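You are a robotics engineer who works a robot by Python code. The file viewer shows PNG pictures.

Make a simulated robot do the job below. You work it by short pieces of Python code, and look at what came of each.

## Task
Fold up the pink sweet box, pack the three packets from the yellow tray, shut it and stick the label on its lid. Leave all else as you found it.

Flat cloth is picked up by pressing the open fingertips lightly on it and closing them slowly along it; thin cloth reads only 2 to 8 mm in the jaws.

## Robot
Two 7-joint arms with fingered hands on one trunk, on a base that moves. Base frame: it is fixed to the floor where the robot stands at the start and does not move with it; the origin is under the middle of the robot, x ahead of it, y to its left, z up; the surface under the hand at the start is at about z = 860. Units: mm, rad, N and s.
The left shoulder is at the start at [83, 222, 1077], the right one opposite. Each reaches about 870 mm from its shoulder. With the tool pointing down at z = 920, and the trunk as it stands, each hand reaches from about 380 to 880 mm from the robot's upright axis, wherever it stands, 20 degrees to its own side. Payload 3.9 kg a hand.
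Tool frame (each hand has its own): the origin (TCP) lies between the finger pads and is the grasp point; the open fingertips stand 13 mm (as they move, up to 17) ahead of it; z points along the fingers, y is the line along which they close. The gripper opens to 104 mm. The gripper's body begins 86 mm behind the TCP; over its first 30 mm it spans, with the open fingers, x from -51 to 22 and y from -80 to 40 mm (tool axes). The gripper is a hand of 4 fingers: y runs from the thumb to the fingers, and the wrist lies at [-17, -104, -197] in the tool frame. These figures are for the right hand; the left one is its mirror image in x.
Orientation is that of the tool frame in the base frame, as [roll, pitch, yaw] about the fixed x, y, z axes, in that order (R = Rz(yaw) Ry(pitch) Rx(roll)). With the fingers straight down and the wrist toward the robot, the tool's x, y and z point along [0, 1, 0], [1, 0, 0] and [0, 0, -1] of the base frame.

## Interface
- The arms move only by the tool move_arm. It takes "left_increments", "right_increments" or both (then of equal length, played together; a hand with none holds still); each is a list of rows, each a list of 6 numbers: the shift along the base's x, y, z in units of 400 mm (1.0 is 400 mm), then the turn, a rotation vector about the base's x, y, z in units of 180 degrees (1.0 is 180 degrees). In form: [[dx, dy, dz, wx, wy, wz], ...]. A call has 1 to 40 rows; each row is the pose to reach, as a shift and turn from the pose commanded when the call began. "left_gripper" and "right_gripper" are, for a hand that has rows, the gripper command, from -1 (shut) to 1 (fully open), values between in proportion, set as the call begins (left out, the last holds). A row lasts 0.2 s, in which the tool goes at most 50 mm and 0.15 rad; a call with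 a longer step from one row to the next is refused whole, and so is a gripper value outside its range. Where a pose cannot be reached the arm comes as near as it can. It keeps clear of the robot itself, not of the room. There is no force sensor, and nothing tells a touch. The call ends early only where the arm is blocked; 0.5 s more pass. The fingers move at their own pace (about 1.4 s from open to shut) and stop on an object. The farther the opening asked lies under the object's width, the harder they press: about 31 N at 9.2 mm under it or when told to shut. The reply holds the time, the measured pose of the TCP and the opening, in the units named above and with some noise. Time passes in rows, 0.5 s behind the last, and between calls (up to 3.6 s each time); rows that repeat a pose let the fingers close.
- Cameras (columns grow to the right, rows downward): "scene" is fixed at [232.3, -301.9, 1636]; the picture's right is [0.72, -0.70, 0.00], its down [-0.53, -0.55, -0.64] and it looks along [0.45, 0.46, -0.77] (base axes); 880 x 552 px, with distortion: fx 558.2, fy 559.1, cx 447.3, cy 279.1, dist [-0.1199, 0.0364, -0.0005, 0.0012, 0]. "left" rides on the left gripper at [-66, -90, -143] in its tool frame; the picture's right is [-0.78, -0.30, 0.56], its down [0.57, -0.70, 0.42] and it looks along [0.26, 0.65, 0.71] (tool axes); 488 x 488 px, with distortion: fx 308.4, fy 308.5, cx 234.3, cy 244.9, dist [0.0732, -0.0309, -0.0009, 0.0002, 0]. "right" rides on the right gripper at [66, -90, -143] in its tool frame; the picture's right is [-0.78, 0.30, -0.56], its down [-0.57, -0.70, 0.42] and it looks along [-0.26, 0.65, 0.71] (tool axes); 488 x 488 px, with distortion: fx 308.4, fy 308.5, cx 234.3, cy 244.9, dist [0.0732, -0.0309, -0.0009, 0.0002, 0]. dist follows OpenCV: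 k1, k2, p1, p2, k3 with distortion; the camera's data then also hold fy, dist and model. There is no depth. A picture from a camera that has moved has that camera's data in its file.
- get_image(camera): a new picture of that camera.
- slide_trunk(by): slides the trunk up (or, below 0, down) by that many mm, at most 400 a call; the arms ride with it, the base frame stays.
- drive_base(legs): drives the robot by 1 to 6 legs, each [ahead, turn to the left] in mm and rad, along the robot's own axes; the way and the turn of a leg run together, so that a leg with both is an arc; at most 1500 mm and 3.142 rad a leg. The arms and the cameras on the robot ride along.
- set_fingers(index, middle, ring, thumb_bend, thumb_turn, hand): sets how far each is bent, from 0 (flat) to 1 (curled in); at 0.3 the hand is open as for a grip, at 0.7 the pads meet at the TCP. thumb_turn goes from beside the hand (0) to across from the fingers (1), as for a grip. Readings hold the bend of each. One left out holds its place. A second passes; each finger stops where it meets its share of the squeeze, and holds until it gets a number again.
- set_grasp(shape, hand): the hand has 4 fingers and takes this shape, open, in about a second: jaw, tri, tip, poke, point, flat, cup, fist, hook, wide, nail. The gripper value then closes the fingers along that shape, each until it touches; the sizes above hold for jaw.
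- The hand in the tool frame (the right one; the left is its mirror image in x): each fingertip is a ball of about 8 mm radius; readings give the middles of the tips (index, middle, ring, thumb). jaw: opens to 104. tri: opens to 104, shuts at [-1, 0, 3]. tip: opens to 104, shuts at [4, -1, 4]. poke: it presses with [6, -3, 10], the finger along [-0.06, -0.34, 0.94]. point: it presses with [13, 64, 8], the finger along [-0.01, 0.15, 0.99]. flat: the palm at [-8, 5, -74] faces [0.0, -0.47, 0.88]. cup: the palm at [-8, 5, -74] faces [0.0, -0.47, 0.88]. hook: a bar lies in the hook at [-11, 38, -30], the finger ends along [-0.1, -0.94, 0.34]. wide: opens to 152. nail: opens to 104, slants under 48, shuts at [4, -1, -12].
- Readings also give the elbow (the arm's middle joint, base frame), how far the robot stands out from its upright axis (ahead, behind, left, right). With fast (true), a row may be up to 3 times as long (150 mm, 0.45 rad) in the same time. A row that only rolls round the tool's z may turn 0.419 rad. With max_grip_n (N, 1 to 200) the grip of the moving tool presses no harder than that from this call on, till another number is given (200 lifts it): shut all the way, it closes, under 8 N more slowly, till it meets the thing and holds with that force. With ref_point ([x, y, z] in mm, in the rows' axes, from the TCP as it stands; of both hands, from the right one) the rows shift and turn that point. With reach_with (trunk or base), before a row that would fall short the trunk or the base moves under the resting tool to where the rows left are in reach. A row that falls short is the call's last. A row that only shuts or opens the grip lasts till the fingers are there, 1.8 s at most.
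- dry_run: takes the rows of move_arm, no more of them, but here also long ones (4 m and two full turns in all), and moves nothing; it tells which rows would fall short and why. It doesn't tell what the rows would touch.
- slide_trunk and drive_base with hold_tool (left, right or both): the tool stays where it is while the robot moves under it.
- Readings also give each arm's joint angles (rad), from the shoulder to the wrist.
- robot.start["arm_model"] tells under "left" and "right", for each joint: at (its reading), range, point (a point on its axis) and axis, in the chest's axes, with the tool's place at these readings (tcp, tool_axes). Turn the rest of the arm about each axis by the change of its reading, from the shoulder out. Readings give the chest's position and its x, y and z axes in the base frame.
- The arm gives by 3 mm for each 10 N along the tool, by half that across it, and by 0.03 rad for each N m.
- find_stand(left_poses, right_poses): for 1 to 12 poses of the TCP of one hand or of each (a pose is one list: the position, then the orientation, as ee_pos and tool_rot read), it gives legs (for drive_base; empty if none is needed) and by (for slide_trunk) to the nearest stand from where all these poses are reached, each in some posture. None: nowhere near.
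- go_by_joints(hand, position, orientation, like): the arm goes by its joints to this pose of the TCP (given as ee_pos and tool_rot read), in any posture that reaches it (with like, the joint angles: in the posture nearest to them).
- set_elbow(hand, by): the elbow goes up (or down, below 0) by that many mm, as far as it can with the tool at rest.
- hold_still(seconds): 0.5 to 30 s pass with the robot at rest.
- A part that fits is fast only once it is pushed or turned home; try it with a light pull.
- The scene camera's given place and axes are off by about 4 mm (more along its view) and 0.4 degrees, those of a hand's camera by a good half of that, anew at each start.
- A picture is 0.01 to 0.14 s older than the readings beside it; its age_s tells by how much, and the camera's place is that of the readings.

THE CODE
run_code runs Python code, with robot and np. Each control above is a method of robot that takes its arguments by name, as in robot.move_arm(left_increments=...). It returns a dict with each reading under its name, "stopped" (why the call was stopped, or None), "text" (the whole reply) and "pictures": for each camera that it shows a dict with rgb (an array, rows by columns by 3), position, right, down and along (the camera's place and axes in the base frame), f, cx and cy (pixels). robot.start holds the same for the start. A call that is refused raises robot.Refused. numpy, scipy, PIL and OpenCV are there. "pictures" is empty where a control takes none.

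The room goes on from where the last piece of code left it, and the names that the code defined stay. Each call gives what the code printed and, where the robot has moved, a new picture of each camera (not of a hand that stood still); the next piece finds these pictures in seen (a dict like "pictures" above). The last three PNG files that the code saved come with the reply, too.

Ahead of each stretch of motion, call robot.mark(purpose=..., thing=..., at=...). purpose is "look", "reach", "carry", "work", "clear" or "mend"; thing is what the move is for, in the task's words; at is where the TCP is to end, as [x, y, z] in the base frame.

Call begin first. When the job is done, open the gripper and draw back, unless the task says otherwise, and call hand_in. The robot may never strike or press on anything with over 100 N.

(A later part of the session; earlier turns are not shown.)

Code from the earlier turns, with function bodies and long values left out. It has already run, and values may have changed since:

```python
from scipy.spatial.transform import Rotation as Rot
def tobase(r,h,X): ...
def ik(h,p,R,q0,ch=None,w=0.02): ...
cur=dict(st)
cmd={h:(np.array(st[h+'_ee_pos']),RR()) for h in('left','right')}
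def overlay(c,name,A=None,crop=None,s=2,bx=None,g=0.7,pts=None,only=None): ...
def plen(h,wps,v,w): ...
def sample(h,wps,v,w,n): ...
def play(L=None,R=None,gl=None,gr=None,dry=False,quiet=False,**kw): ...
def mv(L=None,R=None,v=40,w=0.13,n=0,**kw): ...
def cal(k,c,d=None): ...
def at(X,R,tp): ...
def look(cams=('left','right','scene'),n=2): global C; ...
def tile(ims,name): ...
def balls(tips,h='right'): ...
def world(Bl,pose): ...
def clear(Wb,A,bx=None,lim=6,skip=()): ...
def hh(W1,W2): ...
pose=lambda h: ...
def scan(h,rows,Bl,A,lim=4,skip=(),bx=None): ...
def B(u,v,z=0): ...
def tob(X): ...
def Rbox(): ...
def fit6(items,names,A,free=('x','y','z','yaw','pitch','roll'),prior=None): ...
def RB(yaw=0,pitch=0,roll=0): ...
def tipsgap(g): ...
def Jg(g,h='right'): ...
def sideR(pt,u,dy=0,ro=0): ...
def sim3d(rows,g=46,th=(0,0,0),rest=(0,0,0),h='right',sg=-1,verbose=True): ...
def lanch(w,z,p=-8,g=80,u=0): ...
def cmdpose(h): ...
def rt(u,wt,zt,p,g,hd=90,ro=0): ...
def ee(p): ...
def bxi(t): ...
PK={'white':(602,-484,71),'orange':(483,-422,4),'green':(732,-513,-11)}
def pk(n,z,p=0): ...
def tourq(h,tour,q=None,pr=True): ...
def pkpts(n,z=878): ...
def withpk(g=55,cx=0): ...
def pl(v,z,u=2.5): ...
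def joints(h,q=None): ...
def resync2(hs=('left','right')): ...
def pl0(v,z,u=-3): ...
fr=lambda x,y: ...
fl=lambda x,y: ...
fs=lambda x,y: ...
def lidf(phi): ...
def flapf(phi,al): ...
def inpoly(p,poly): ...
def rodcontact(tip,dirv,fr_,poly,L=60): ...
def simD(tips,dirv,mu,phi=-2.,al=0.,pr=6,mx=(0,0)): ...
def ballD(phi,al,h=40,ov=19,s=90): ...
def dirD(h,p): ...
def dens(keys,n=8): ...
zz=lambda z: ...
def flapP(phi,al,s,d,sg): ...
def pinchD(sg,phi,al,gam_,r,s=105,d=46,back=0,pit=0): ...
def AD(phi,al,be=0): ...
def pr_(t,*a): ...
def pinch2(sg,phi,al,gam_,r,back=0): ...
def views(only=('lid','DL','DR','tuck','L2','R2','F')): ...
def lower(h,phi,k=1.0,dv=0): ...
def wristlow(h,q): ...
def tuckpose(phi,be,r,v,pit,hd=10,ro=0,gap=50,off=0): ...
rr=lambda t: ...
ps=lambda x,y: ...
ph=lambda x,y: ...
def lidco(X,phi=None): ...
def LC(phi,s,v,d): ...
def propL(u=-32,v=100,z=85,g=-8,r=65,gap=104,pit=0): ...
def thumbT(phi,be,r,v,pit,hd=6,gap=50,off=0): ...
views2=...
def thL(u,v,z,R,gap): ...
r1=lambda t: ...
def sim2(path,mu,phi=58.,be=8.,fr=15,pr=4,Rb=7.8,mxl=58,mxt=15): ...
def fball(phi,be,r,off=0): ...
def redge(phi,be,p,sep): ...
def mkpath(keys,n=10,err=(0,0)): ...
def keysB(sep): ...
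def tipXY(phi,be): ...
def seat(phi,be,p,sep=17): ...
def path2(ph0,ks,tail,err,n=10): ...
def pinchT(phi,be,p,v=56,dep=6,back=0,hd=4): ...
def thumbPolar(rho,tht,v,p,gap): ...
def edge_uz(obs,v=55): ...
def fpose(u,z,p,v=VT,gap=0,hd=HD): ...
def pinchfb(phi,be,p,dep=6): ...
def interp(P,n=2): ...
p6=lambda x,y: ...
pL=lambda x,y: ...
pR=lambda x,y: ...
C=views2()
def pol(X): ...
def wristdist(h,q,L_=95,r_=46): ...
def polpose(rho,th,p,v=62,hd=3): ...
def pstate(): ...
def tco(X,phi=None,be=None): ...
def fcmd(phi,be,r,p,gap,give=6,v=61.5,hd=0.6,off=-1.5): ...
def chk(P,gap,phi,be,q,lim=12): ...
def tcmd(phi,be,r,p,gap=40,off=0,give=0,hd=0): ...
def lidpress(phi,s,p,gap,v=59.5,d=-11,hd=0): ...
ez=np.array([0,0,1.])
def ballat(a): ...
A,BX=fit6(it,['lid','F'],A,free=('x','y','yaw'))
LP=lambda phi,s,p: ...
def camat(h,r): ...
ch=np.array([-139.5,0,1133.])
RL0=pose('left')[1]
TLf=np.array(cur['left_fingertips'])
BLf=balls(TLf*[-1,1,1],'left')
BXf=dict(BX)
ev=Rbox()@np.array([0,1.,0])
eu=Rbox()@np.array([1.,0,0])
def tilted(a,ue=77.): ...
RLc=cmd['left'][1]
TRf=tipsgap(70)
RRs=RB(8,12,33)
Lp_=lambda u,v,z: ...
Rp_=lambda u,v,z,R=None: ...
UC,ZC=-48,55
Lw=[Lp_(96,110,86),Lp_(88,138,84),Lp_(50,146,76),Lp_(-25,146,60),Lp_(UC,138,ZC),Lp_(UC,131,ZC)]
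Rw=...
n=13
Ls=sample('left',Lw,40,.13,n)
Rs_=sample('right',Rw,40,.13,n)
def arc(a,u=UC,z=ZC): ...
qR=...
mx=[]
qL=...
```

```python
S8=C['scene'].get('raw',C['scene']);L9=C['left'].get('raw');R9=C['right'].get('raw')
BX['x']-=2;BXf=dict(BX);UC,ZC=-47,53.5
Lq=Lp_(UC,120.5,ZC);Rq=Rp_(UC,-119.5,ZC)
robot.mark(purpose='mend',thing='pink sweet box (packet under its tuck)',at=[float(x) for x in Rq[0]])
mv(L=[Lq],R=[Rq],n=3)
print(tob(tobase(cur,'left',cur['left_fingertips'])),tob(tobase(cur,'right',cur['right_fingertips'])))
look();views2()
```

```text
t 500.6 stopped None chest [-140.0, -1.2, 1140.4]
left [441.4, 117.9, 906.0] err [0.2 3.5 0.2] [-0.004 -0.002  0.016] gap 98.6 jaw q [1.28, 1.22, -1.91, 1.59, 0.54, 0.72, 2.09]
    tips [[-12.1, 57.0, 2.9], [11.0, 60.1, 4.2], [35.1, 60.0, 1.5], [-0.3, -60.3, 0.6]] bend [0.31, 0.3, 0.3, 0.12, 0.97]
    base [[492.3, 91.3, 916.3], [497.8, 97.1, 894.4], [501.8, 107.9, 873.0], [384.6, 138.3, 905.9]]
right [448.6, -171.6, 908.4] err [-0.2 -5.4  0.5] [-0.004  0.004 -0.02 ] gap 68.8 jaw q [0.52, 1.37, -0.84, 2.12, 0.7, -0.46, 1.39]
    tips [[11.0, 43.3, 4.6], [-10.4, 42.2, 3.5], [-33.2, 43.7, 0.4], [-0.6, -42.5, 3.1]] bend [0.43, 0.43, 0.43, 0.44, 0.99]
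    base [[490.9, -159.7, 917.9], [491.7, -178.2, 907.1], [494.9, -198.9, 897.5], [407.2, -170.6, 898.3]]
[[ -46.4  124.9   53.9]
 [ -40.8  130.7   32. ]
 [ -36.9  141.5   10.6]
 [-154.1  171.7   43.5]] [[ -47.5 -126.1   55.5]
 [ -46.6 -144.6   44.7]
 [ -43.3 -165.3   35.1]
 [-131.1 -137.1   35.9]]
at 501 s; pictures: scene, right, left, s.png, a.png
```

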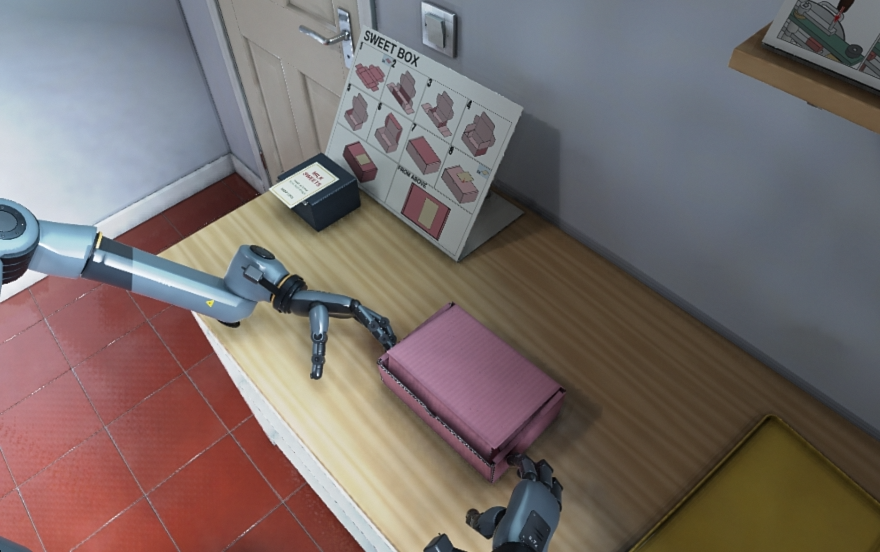

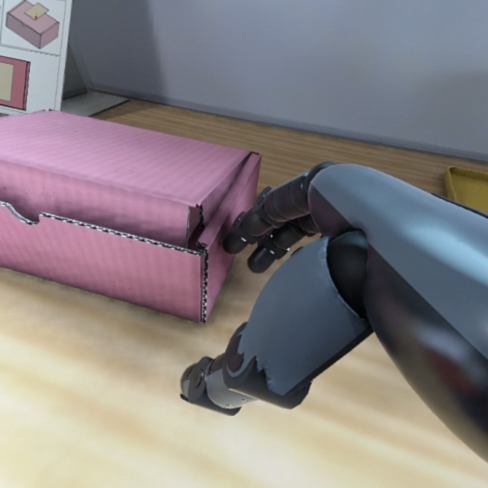

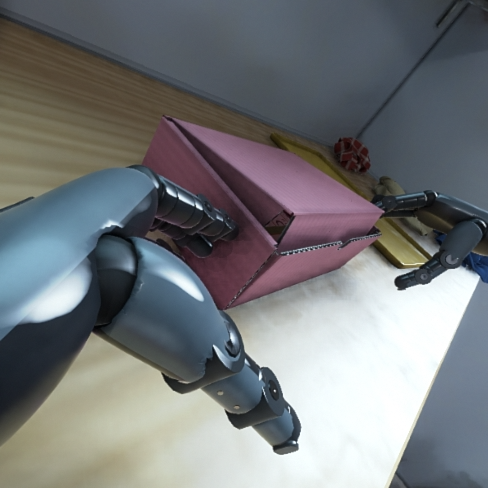

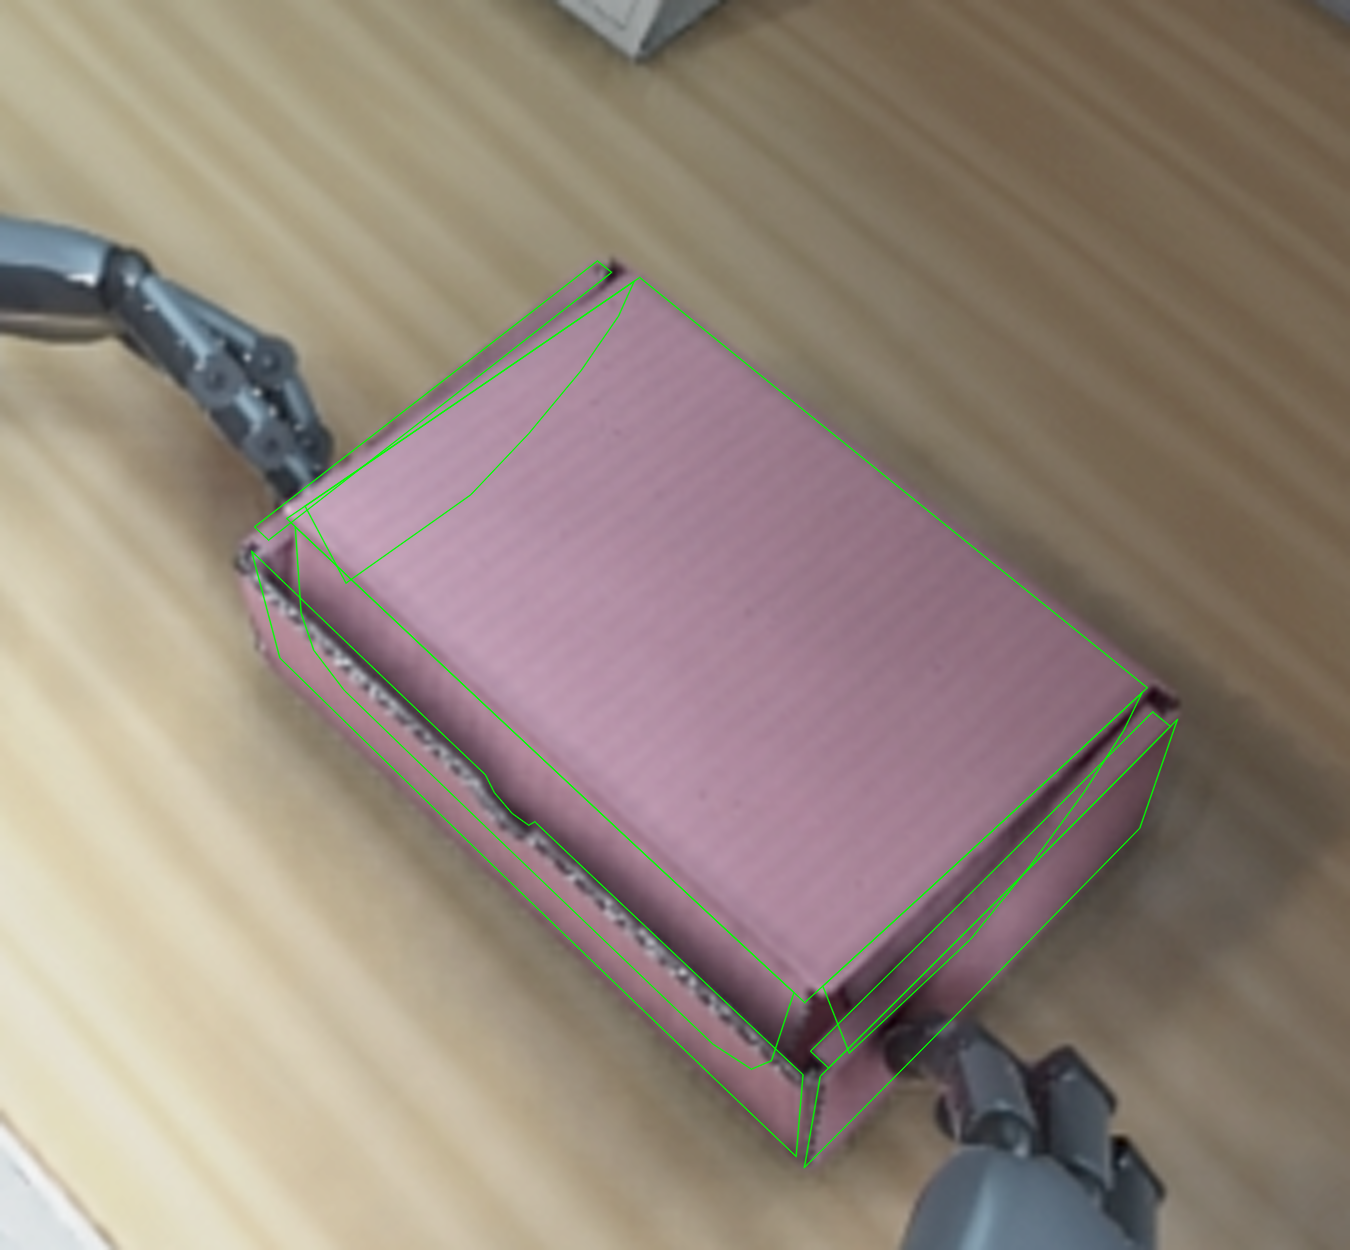

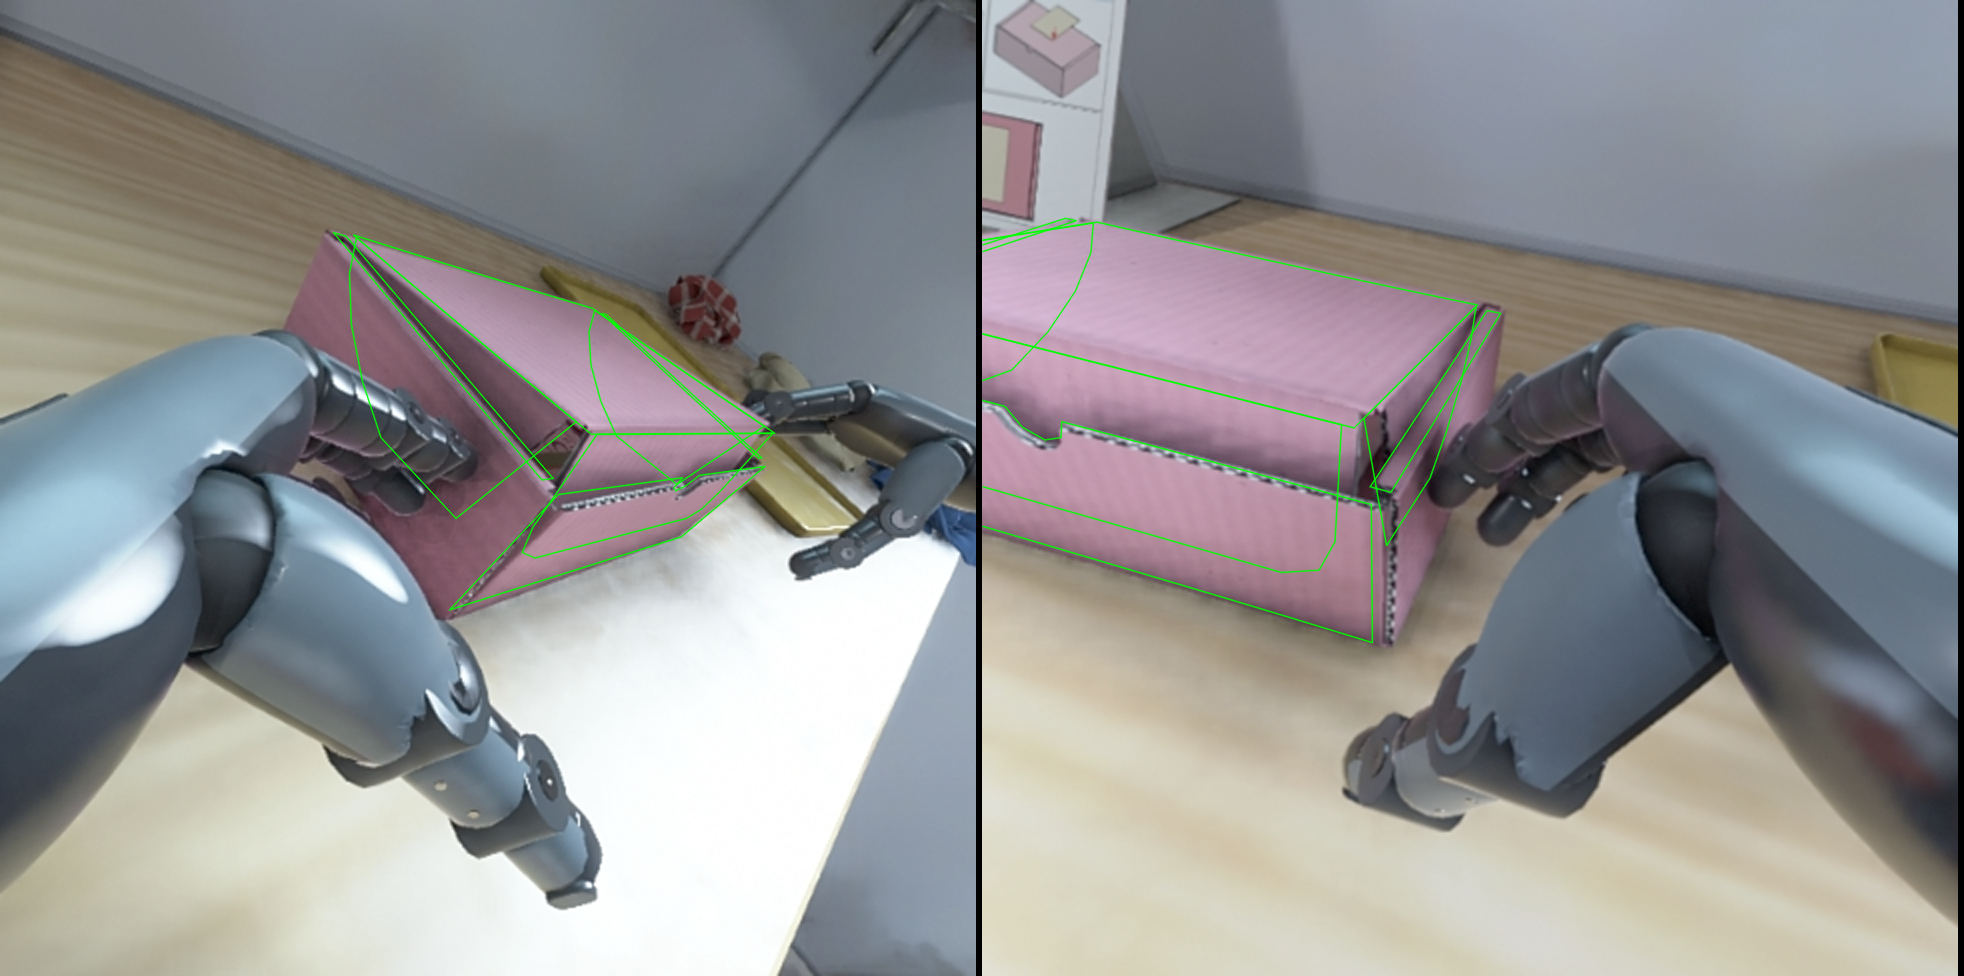

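```python
VL,VR=117,-116
def both(a):
    u,z=arc(a,UC,ZC);return Lp_(u,VL,z),Rp_(u,VR,z)
aa=[0,2,6,11,16,21,26,30,34,37,38]
Ls,Rs_=map(list,zip(*[both(a) for a in aa]))
robot.mark(purpose='mend',thing='pink sweet box (packet under its tuck)',at=[float(x) for x in Rs_[-1][0]])
play(L=Ls,R=Rs_)
look()
overlay(C['scene'],'s.png',A,crop=(330,250,600,500),s=5,bx=tilted(37),only=('lid','L2','R2','F','R1'))
tile([overlay(C[k],None,A,s=2,bx=tilted(37),only=('lid','L2','R2','F')) for k in('left','right')],'a.png')
```

```text
t 503.3 stopped None chest [-138.9, -1.0, 1141.0]
left [505.9, 116.4, 968.7] err [ 4.3  5.6 -1.7] [0.    0.007 0.028] gap 99.5 jaw q [1.42, 1.13, -1.95, 1.37, 0.5, 0.8, 2.31]
    tips [[-12.2, 61.4, 2.2], [11.0, 60.1, 4.2], [35.1, 60.0, 1.5], [-0.3, -60.3, 0.6]] bend [0.28, 0.3, 0.3, 0.11, 0.97]
    base [[561.5, 89.5, 978.8], [562.5, 96.3, 956.5], [566.1, 107.2, 935.2], [448.9, 136.1, 969.2]]
right [508.7, -169.2, 970.4] err [-0.5 -6.4 -2.1] [-0.006  0.009 -0.024] gap 69.5 jaw q [0.81, 1.32, -0.89, 1.97, 1.05, -0.56, 1.18]
    tips [[11.3, 42.1, 4.4], [-10.4, 42.2, 3.5], [-33.2, 43.7, 0.4], [-0.6, -42.5, 3.1]] bend [0.43, 0.43, 0.43, 0.44, 0.99]
    base [[549.8, -157.3, 979.8], [551.7, -176.0, 968.9], [554.9, -196.7, 959.3], [467.3, -168.0, 960.5]]
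at 503 s; pictures: scene, right, left, s.png, a.png
```

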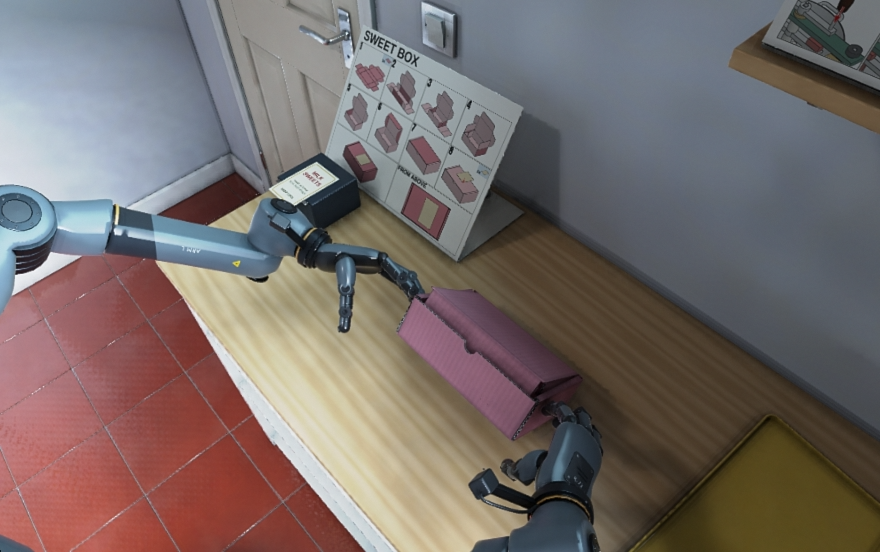

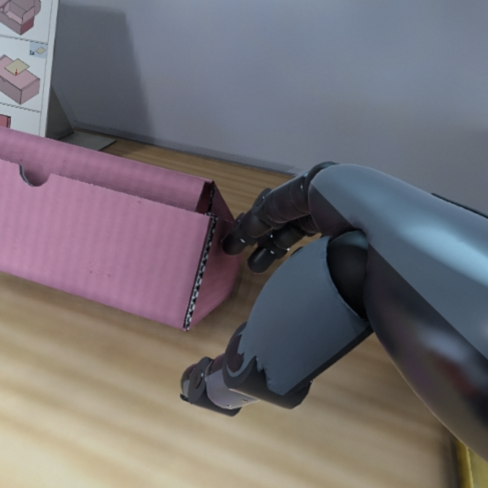

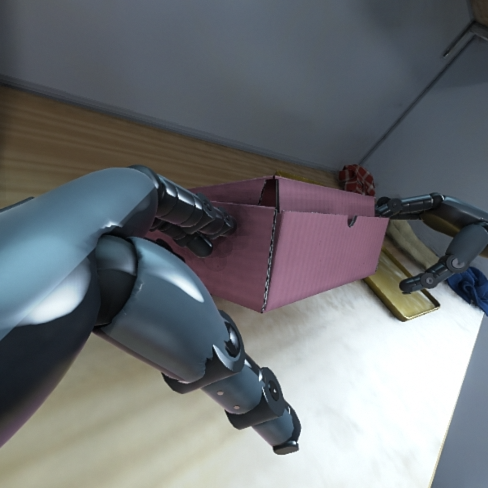

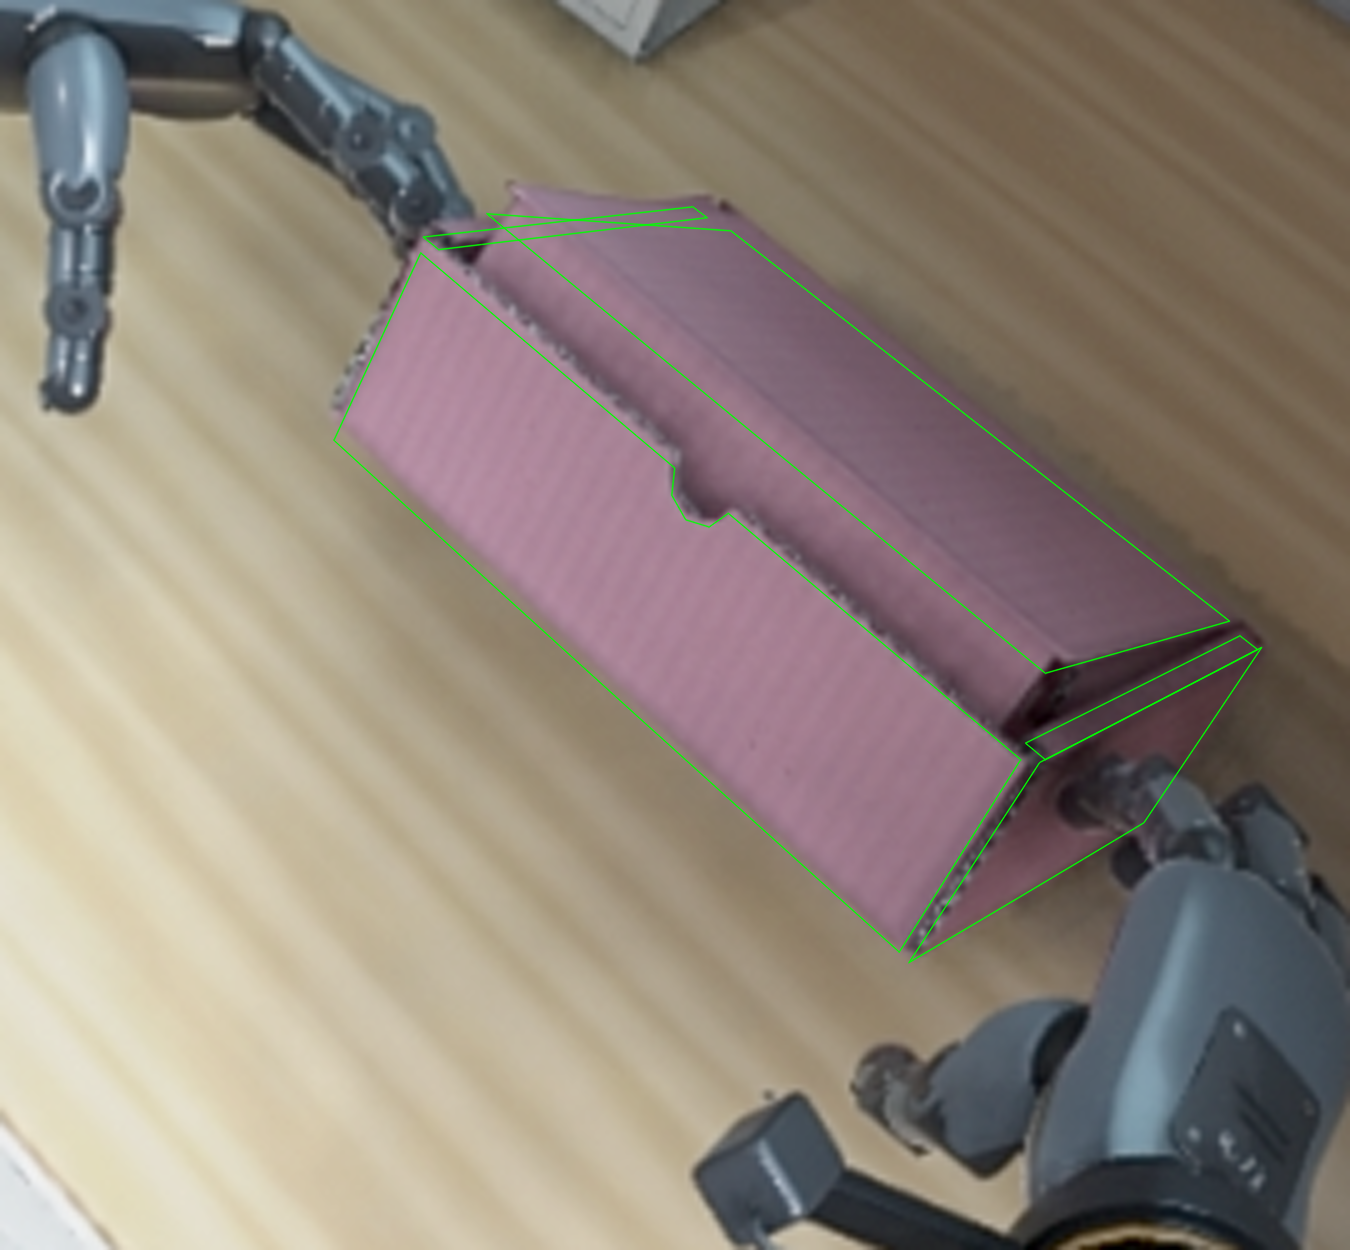

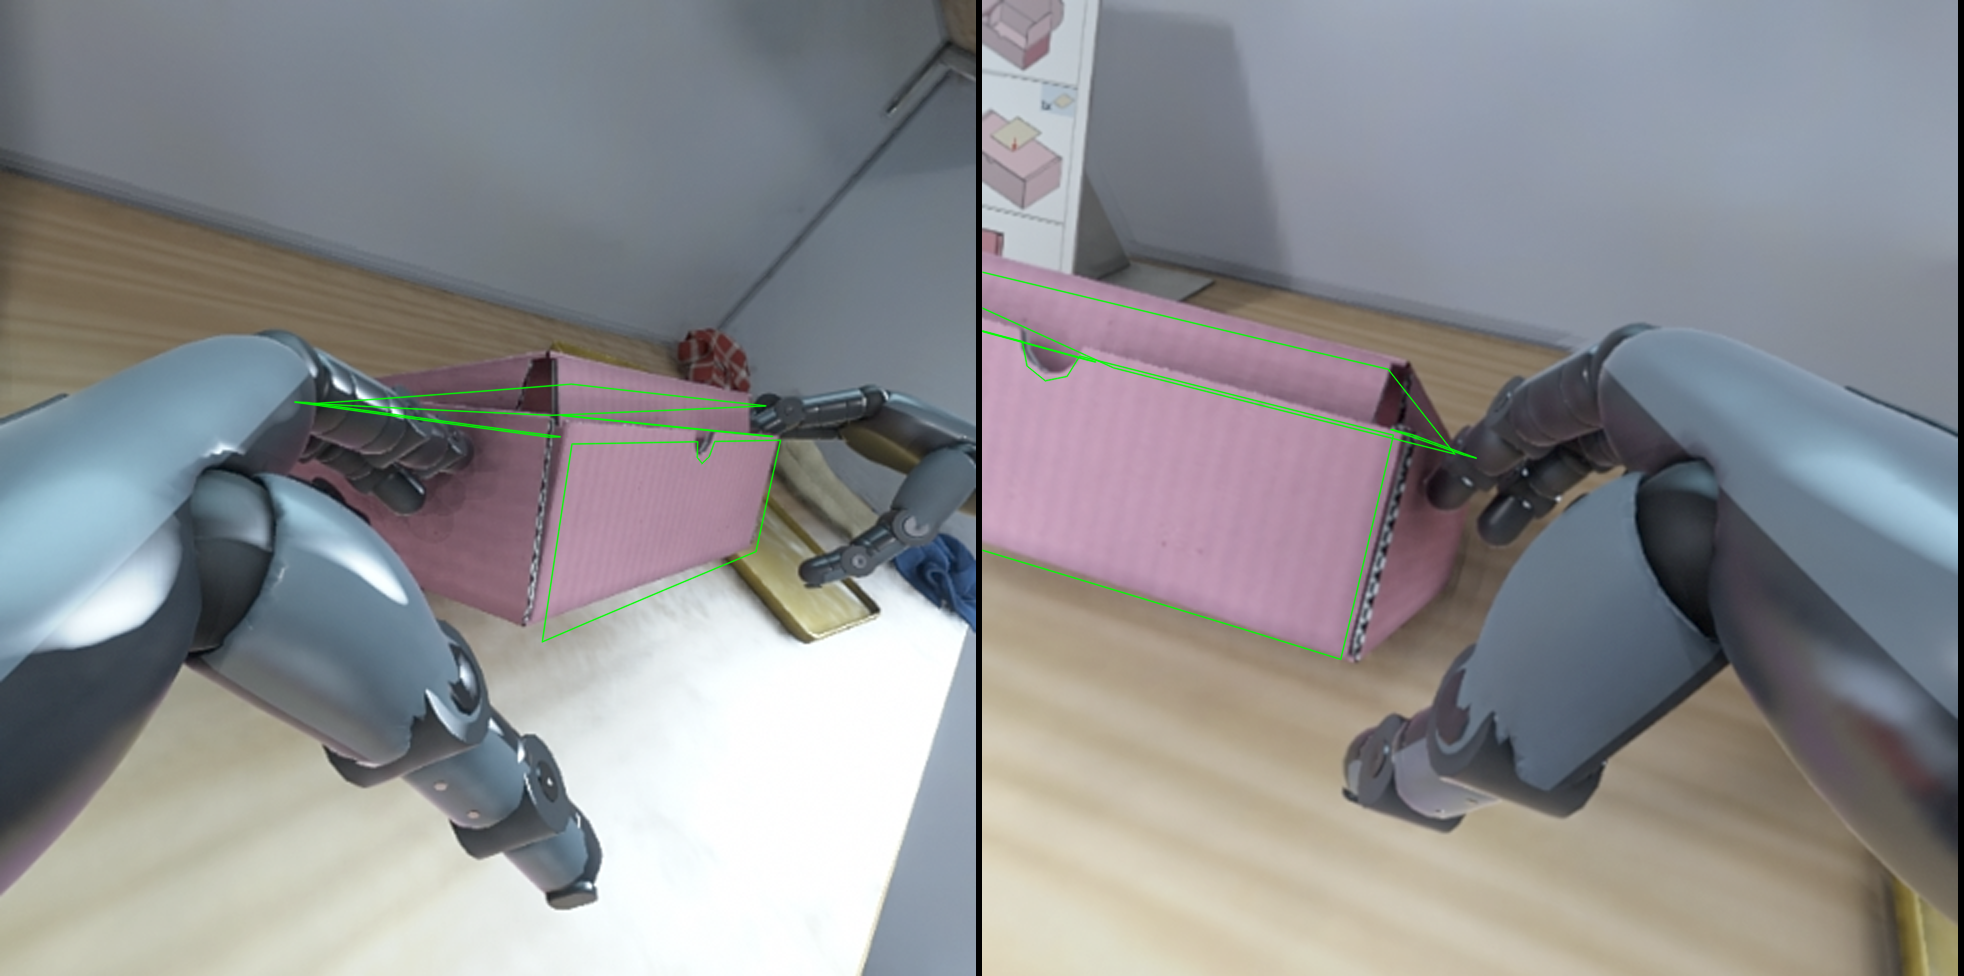

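```python
aa=[41,44.5,47,47.5,47.5,46,42,36,29,22,15.5,10,5.5,2.5,0.8,0]
Ls,Rs_=map(list,zip(*[both(a) for a in aa]))
print(clear(world(BLf,Ls[3]),A,tilted(47.5),lim=0),clear(world(Jg(70),Rs_[3]),A,tilted(47.5),lim=0))
Lbefore=L9
robot.mark(purpose='mend',thing='pink sweet box (packet under its tuck)',at=[float(x) for x in Rs_[-1][0]])
play(L=Ls,R=Rs_)
look();views2()
tile([overlay(cal('left',L9),None,None,crop=(250,195,320,265),s=12,g=.5),overlay(C['left'],None,None,crop=(250,195,320,265),s=12,g=.5)],'z.png')
```

```text
{'FL': ('indexT', -4.9), 'L1': ('indexT', -8.6), 'L3': ('indexT', -2.1)} {'FR': ('indexT', -4.8), 'R1': ('indexT', -8.7), 'R3': ('indexT', -2.2)}
t 507.1 stopped None chest [-139.1, -0.8, 1138.7]
left [442.5, 116.4, 906.6] err [1.3 5.5 0.8] [-0.006  0.001  0.027] gap 99.8 jaw q [1.27, 1.22, -1.9, 1.6, 0.55, 0.7, 2.08]
    tips [[-13.6, 61.9, 1.4], [11.0, 60.1, 4.2], [35.1, 60.0, 1.5], [-0.3, -60.3, 0.6]] bend [0.27, 0.3, 0.3, 0.08, 0.97]
    base [[498.6, 89.6, 918.8], [499.1, 96.2, 894.9], [502.9, 107.0, 873.5], [385.5, 136.1, 906.6]]
right [450.4, -168.9, 909.3] err [ 1.6 -6.2  1.4] [-0.004  0.003 -0.02 ] gap 68.8 jaw q [0.52, 1.37, -0.84, 2.12, 0.7, -0.46, 1.39]
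    tips [[11.4, 43.8, 3.7], [-10.4, 42.2, 3.5], [-33.2, 43.7, 0.4], [-0.6, -42.5, 3.1]] bend [0.42, 0.43, 0.43, 0.44, 0.99]
    base [[493.0, -157.2, 919.9], [493.5, -175.5, 908.0], [496.7, -196.2, 898.5], [409.0, -167.9, 899.1]]
at 507 s; pictures: scene, right, left, s.png, a.png, z.png
```

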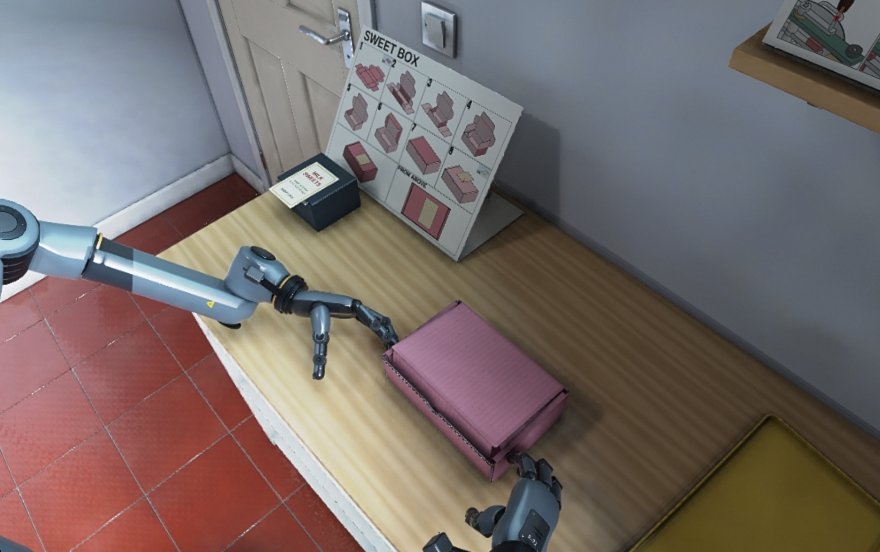

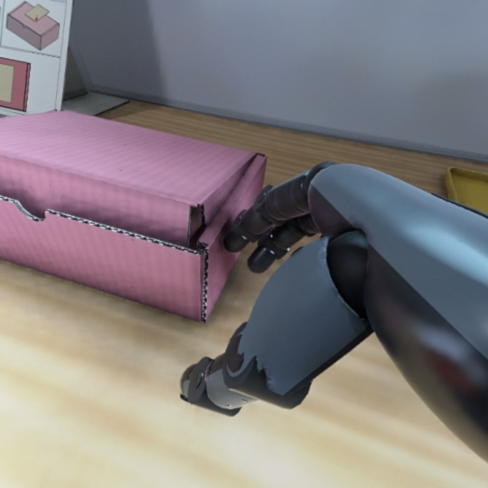

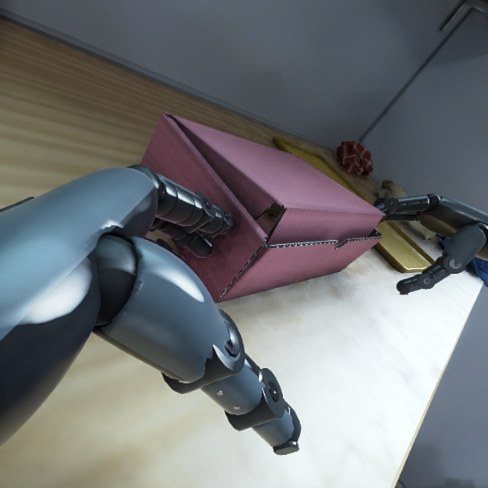

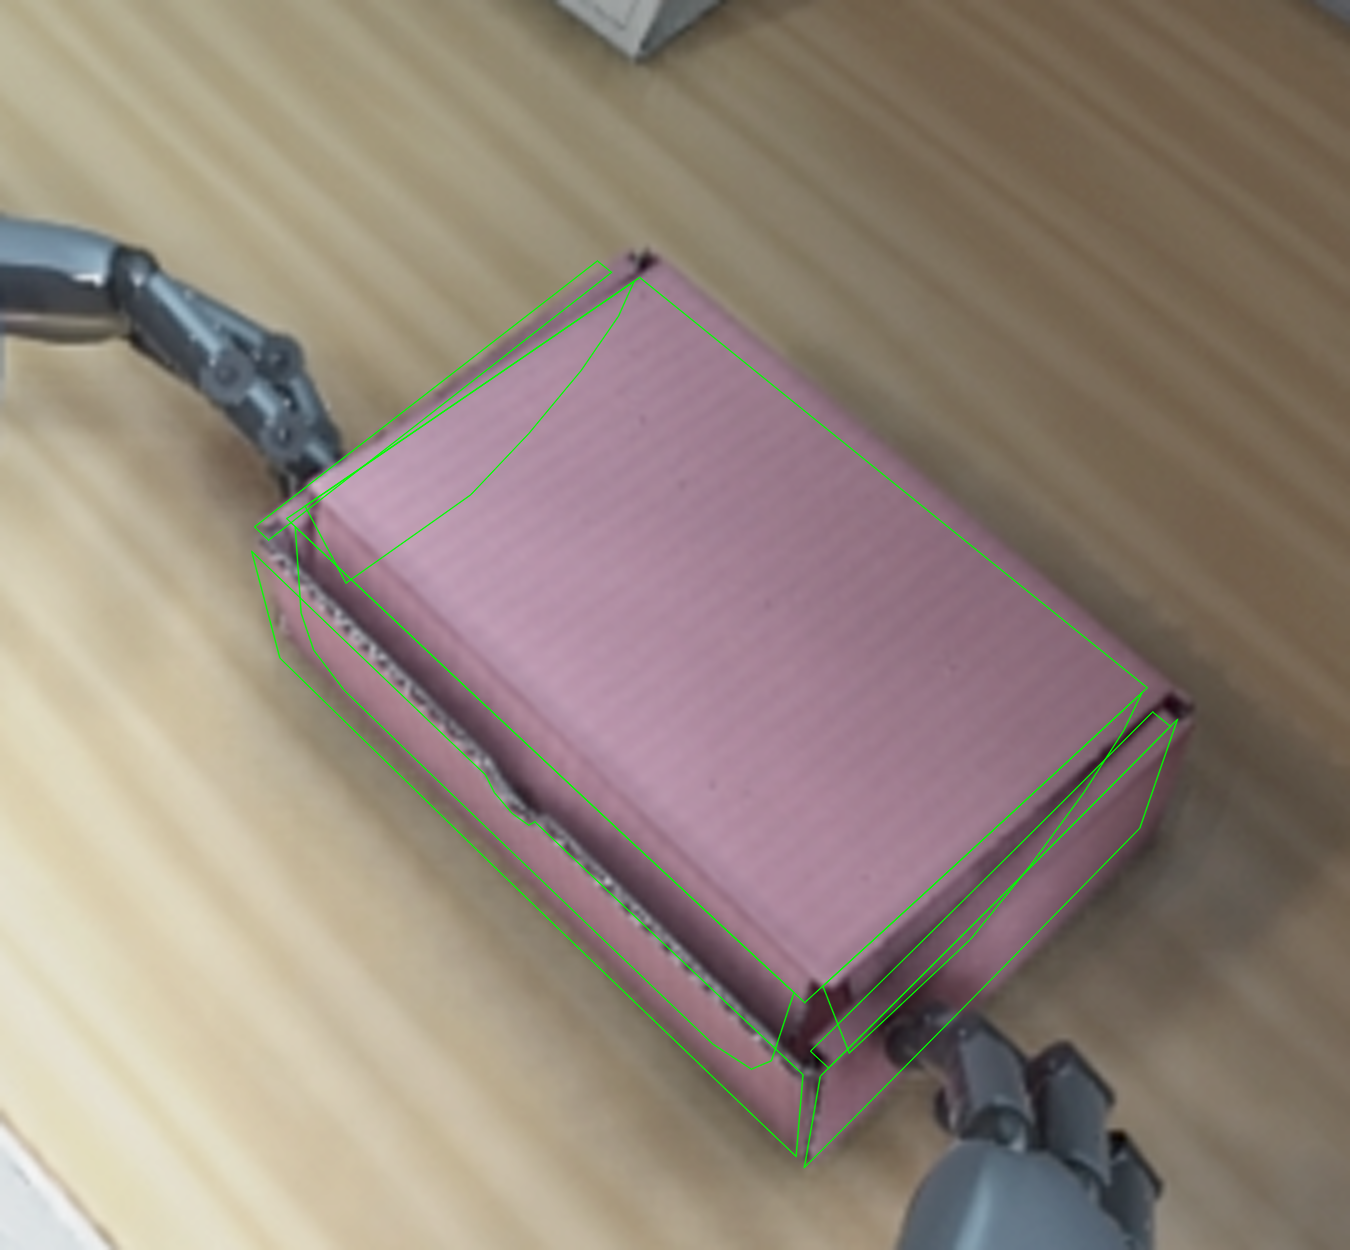

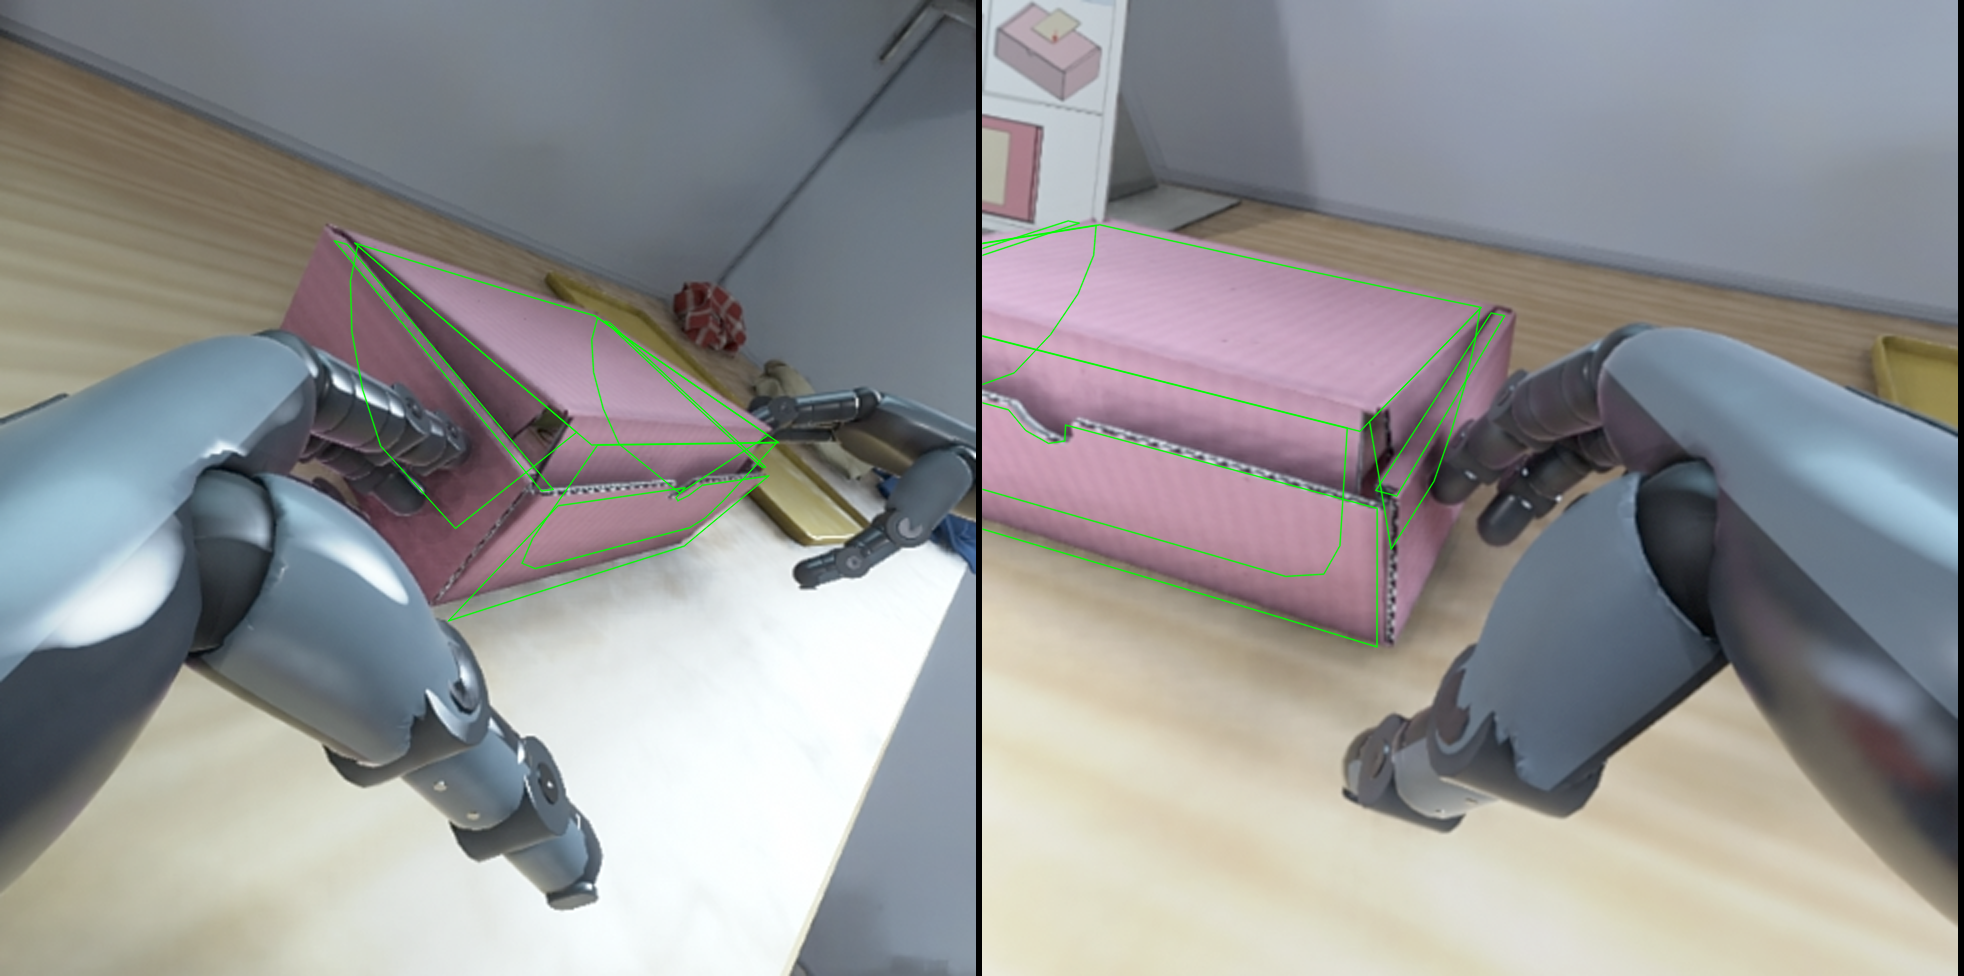

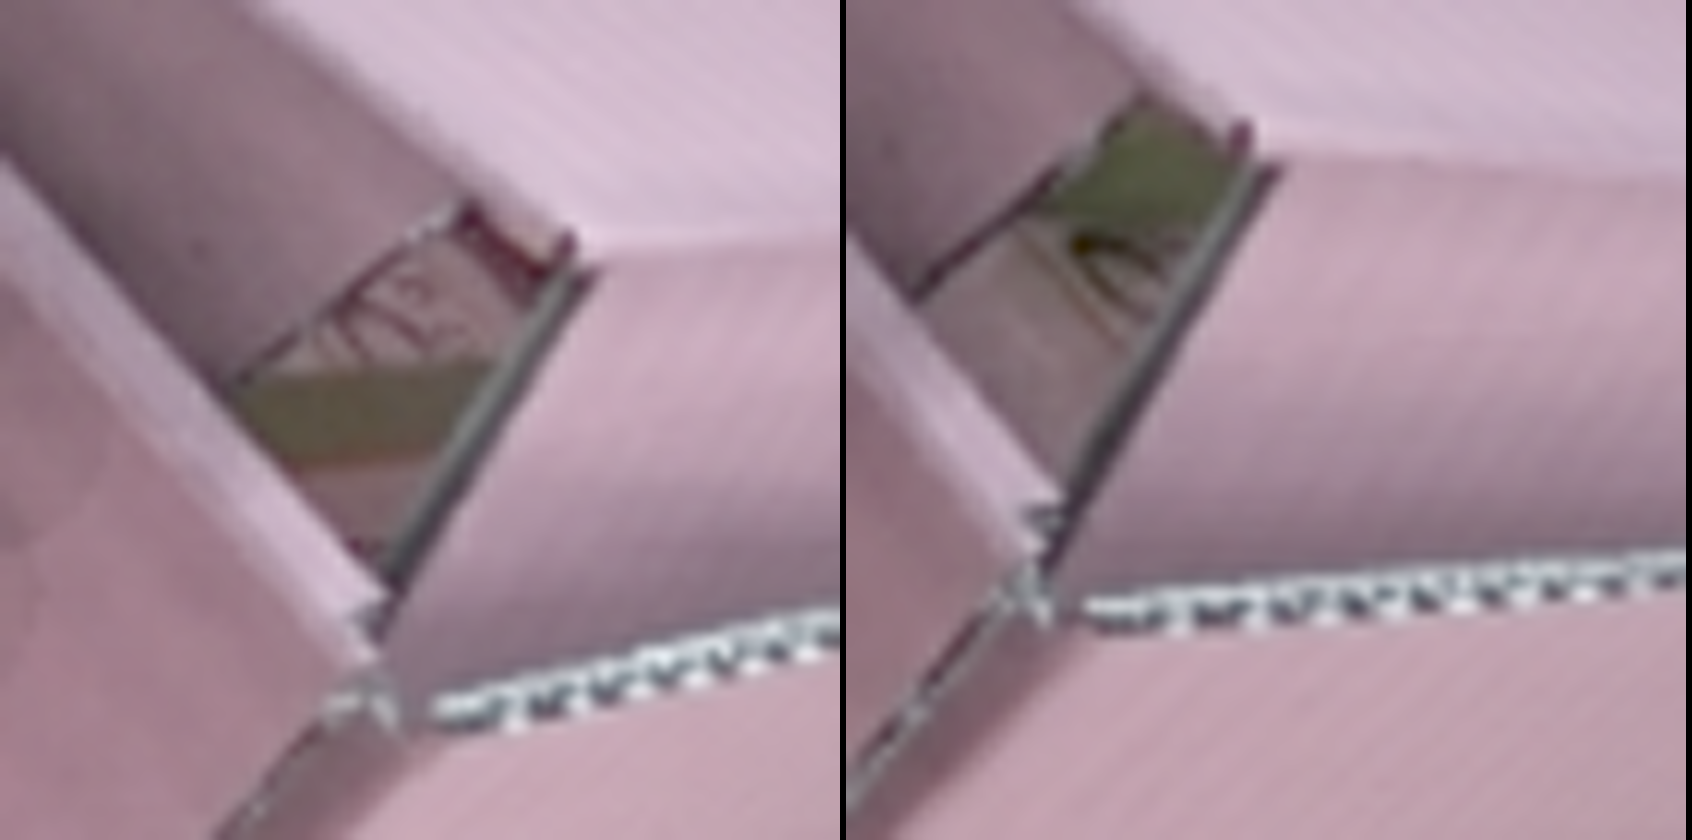

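```python
cs,cl,cr=C['scene'],C['left'],C['right']
it=[(cs,'F',8,ps(803,1068)),(cs,'R1',0,ps(803,1158)),(cs,'R1',2,ps(1190,712)),(cs,'lid',3,ps(815,990)),(cs,'lid',2,ps(312,492)),(cs,'lid',0,ps(1165,695)),(cs,'lid',1,ps(655,265)),(cs,'F',1,ps(292,640)),
(cr,'F',0,ph(1380-982,638)),(cr,'lid',3,ph(1368-982,420)),(cl,'F',1,ph(440,598)),(cl,'lid',2,ph(568,420))]
Bprev=dict(BX);A,BXn=fit6(it,['lid'],A,free=('x','y','yaw'))
Lw=[Lp_(UC,121,51),Lp_(UC,134,53),Lp_(UC,146,62)];Rw=[Rp_(UC,-121,51),Rp_(UC,-137,55),Rp_(UC,-142,85),Rp_(UC,-120,110,RB(4,17,16))]
BX=BXn
LP=lambda phi,s,p: lidpress(phi,s,p,70,v=-35,hd=0)
Rw+=[LP(76,121,22),LP(80,121,22)]
Ls=sample('left',Lw,40,.13,4);Rs_=sample('right',Rw[:2],40,.13,3)+interp(Rw[1:5],3)+interp(Rw[4:],1)
scan('right',Rs_[2:],Jg(70),A,lim=5)
P2=interp([LP(80,121,22),LP(86.5,120.5,22)],3)
robot.mark(purpose='work',thing='lid of the pink sweet box',at=[float(x) for x in LP(92,120,22)[0]])
play(L=Ls,R=Rs_+P2)
e=np.array(cur['right_ee_pos'])-cmd['right'][0]
if e[2]<3.5:
    mv(R=[LP(92.5,120,22)],v=5,w=.05)
look();A['tuck']=88;A['lid']=90+90-A['B'];views2()
Tb=tobase(cur,'right',cur['right_fingertips']);print(lidco(Tb));print(tob(Tb))
```

```text
{'lid': 84.9} {'x': 545.2, 'y': -35.4, 'z': 862.4, 'yaw': -1.7, 'pitch': 0.0, 'roll': 0.0} res [1.8 1.7 1.8 0.1 0.8 1.5 2.9 2.2 0.3 1.8 3.3 3.2]
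t 510.6 stopped None chest [-139.1, -0.9, 1138.9]
left [439.3, 138.6, 913.9] err [-1.9 -1.3 -0.4] [-0.003  0.004  0.004] gap 97.1 jaw q [1.29, 1.25, -1.93, 1.56, 0.5, 0.78, 2.13]
    tips [[-11.8, 59.0, 1.6], [11.0, 60.1, 4.2], [35.1, 60.0, 1.5], [-0.3, -60.3, 0.6]] bend [0.31, 0.3, 0.3, 0.1, 0.97]
    base [[492.3, 111.9, 924.1], [495.4, 117.2, 902.0], [499.4, 127.9, 880.6], [382.8, 159.7, 914.1]]
right [458.3, -65.0, 943.0] err [0.7 2.8 4.2] [ 0.001 -0.002 -0.003] gap 69.4 jaw q [0.92, 0.9, -1.16, 2.12, 0.15, -1.4, 1.49]
    tips [[11.0, 42.6, 3.2], [-11.5, 42.8, 4.1], [-33.2, 43.7, 0.4], [-0.6, -42.5, 3.1]] bend [0.43, 0.43, 0.43, 0.44, 0.99]
    base [[499.3, -55.4, 956.1], [499.1, -77.9, 955.3], [497.8, -99.5, 959.0], [420.1, -64.3, 924.1]]
[[121.3 -21.3 -25.2]
 [120.9 -43.8 -24.4]
 [121.5 -65.5 -28.1]
 [200.2 -32.6   6.8]]
[[ -45.3  -21.3   93.7]
 [ -44.9  -43.8   92.9]
 [ -45.5  -65.5   96.6]
 [-124.2  -32.6   61.7]]
at 511 s; pictures: scene, right, left, s.png, a.png
```

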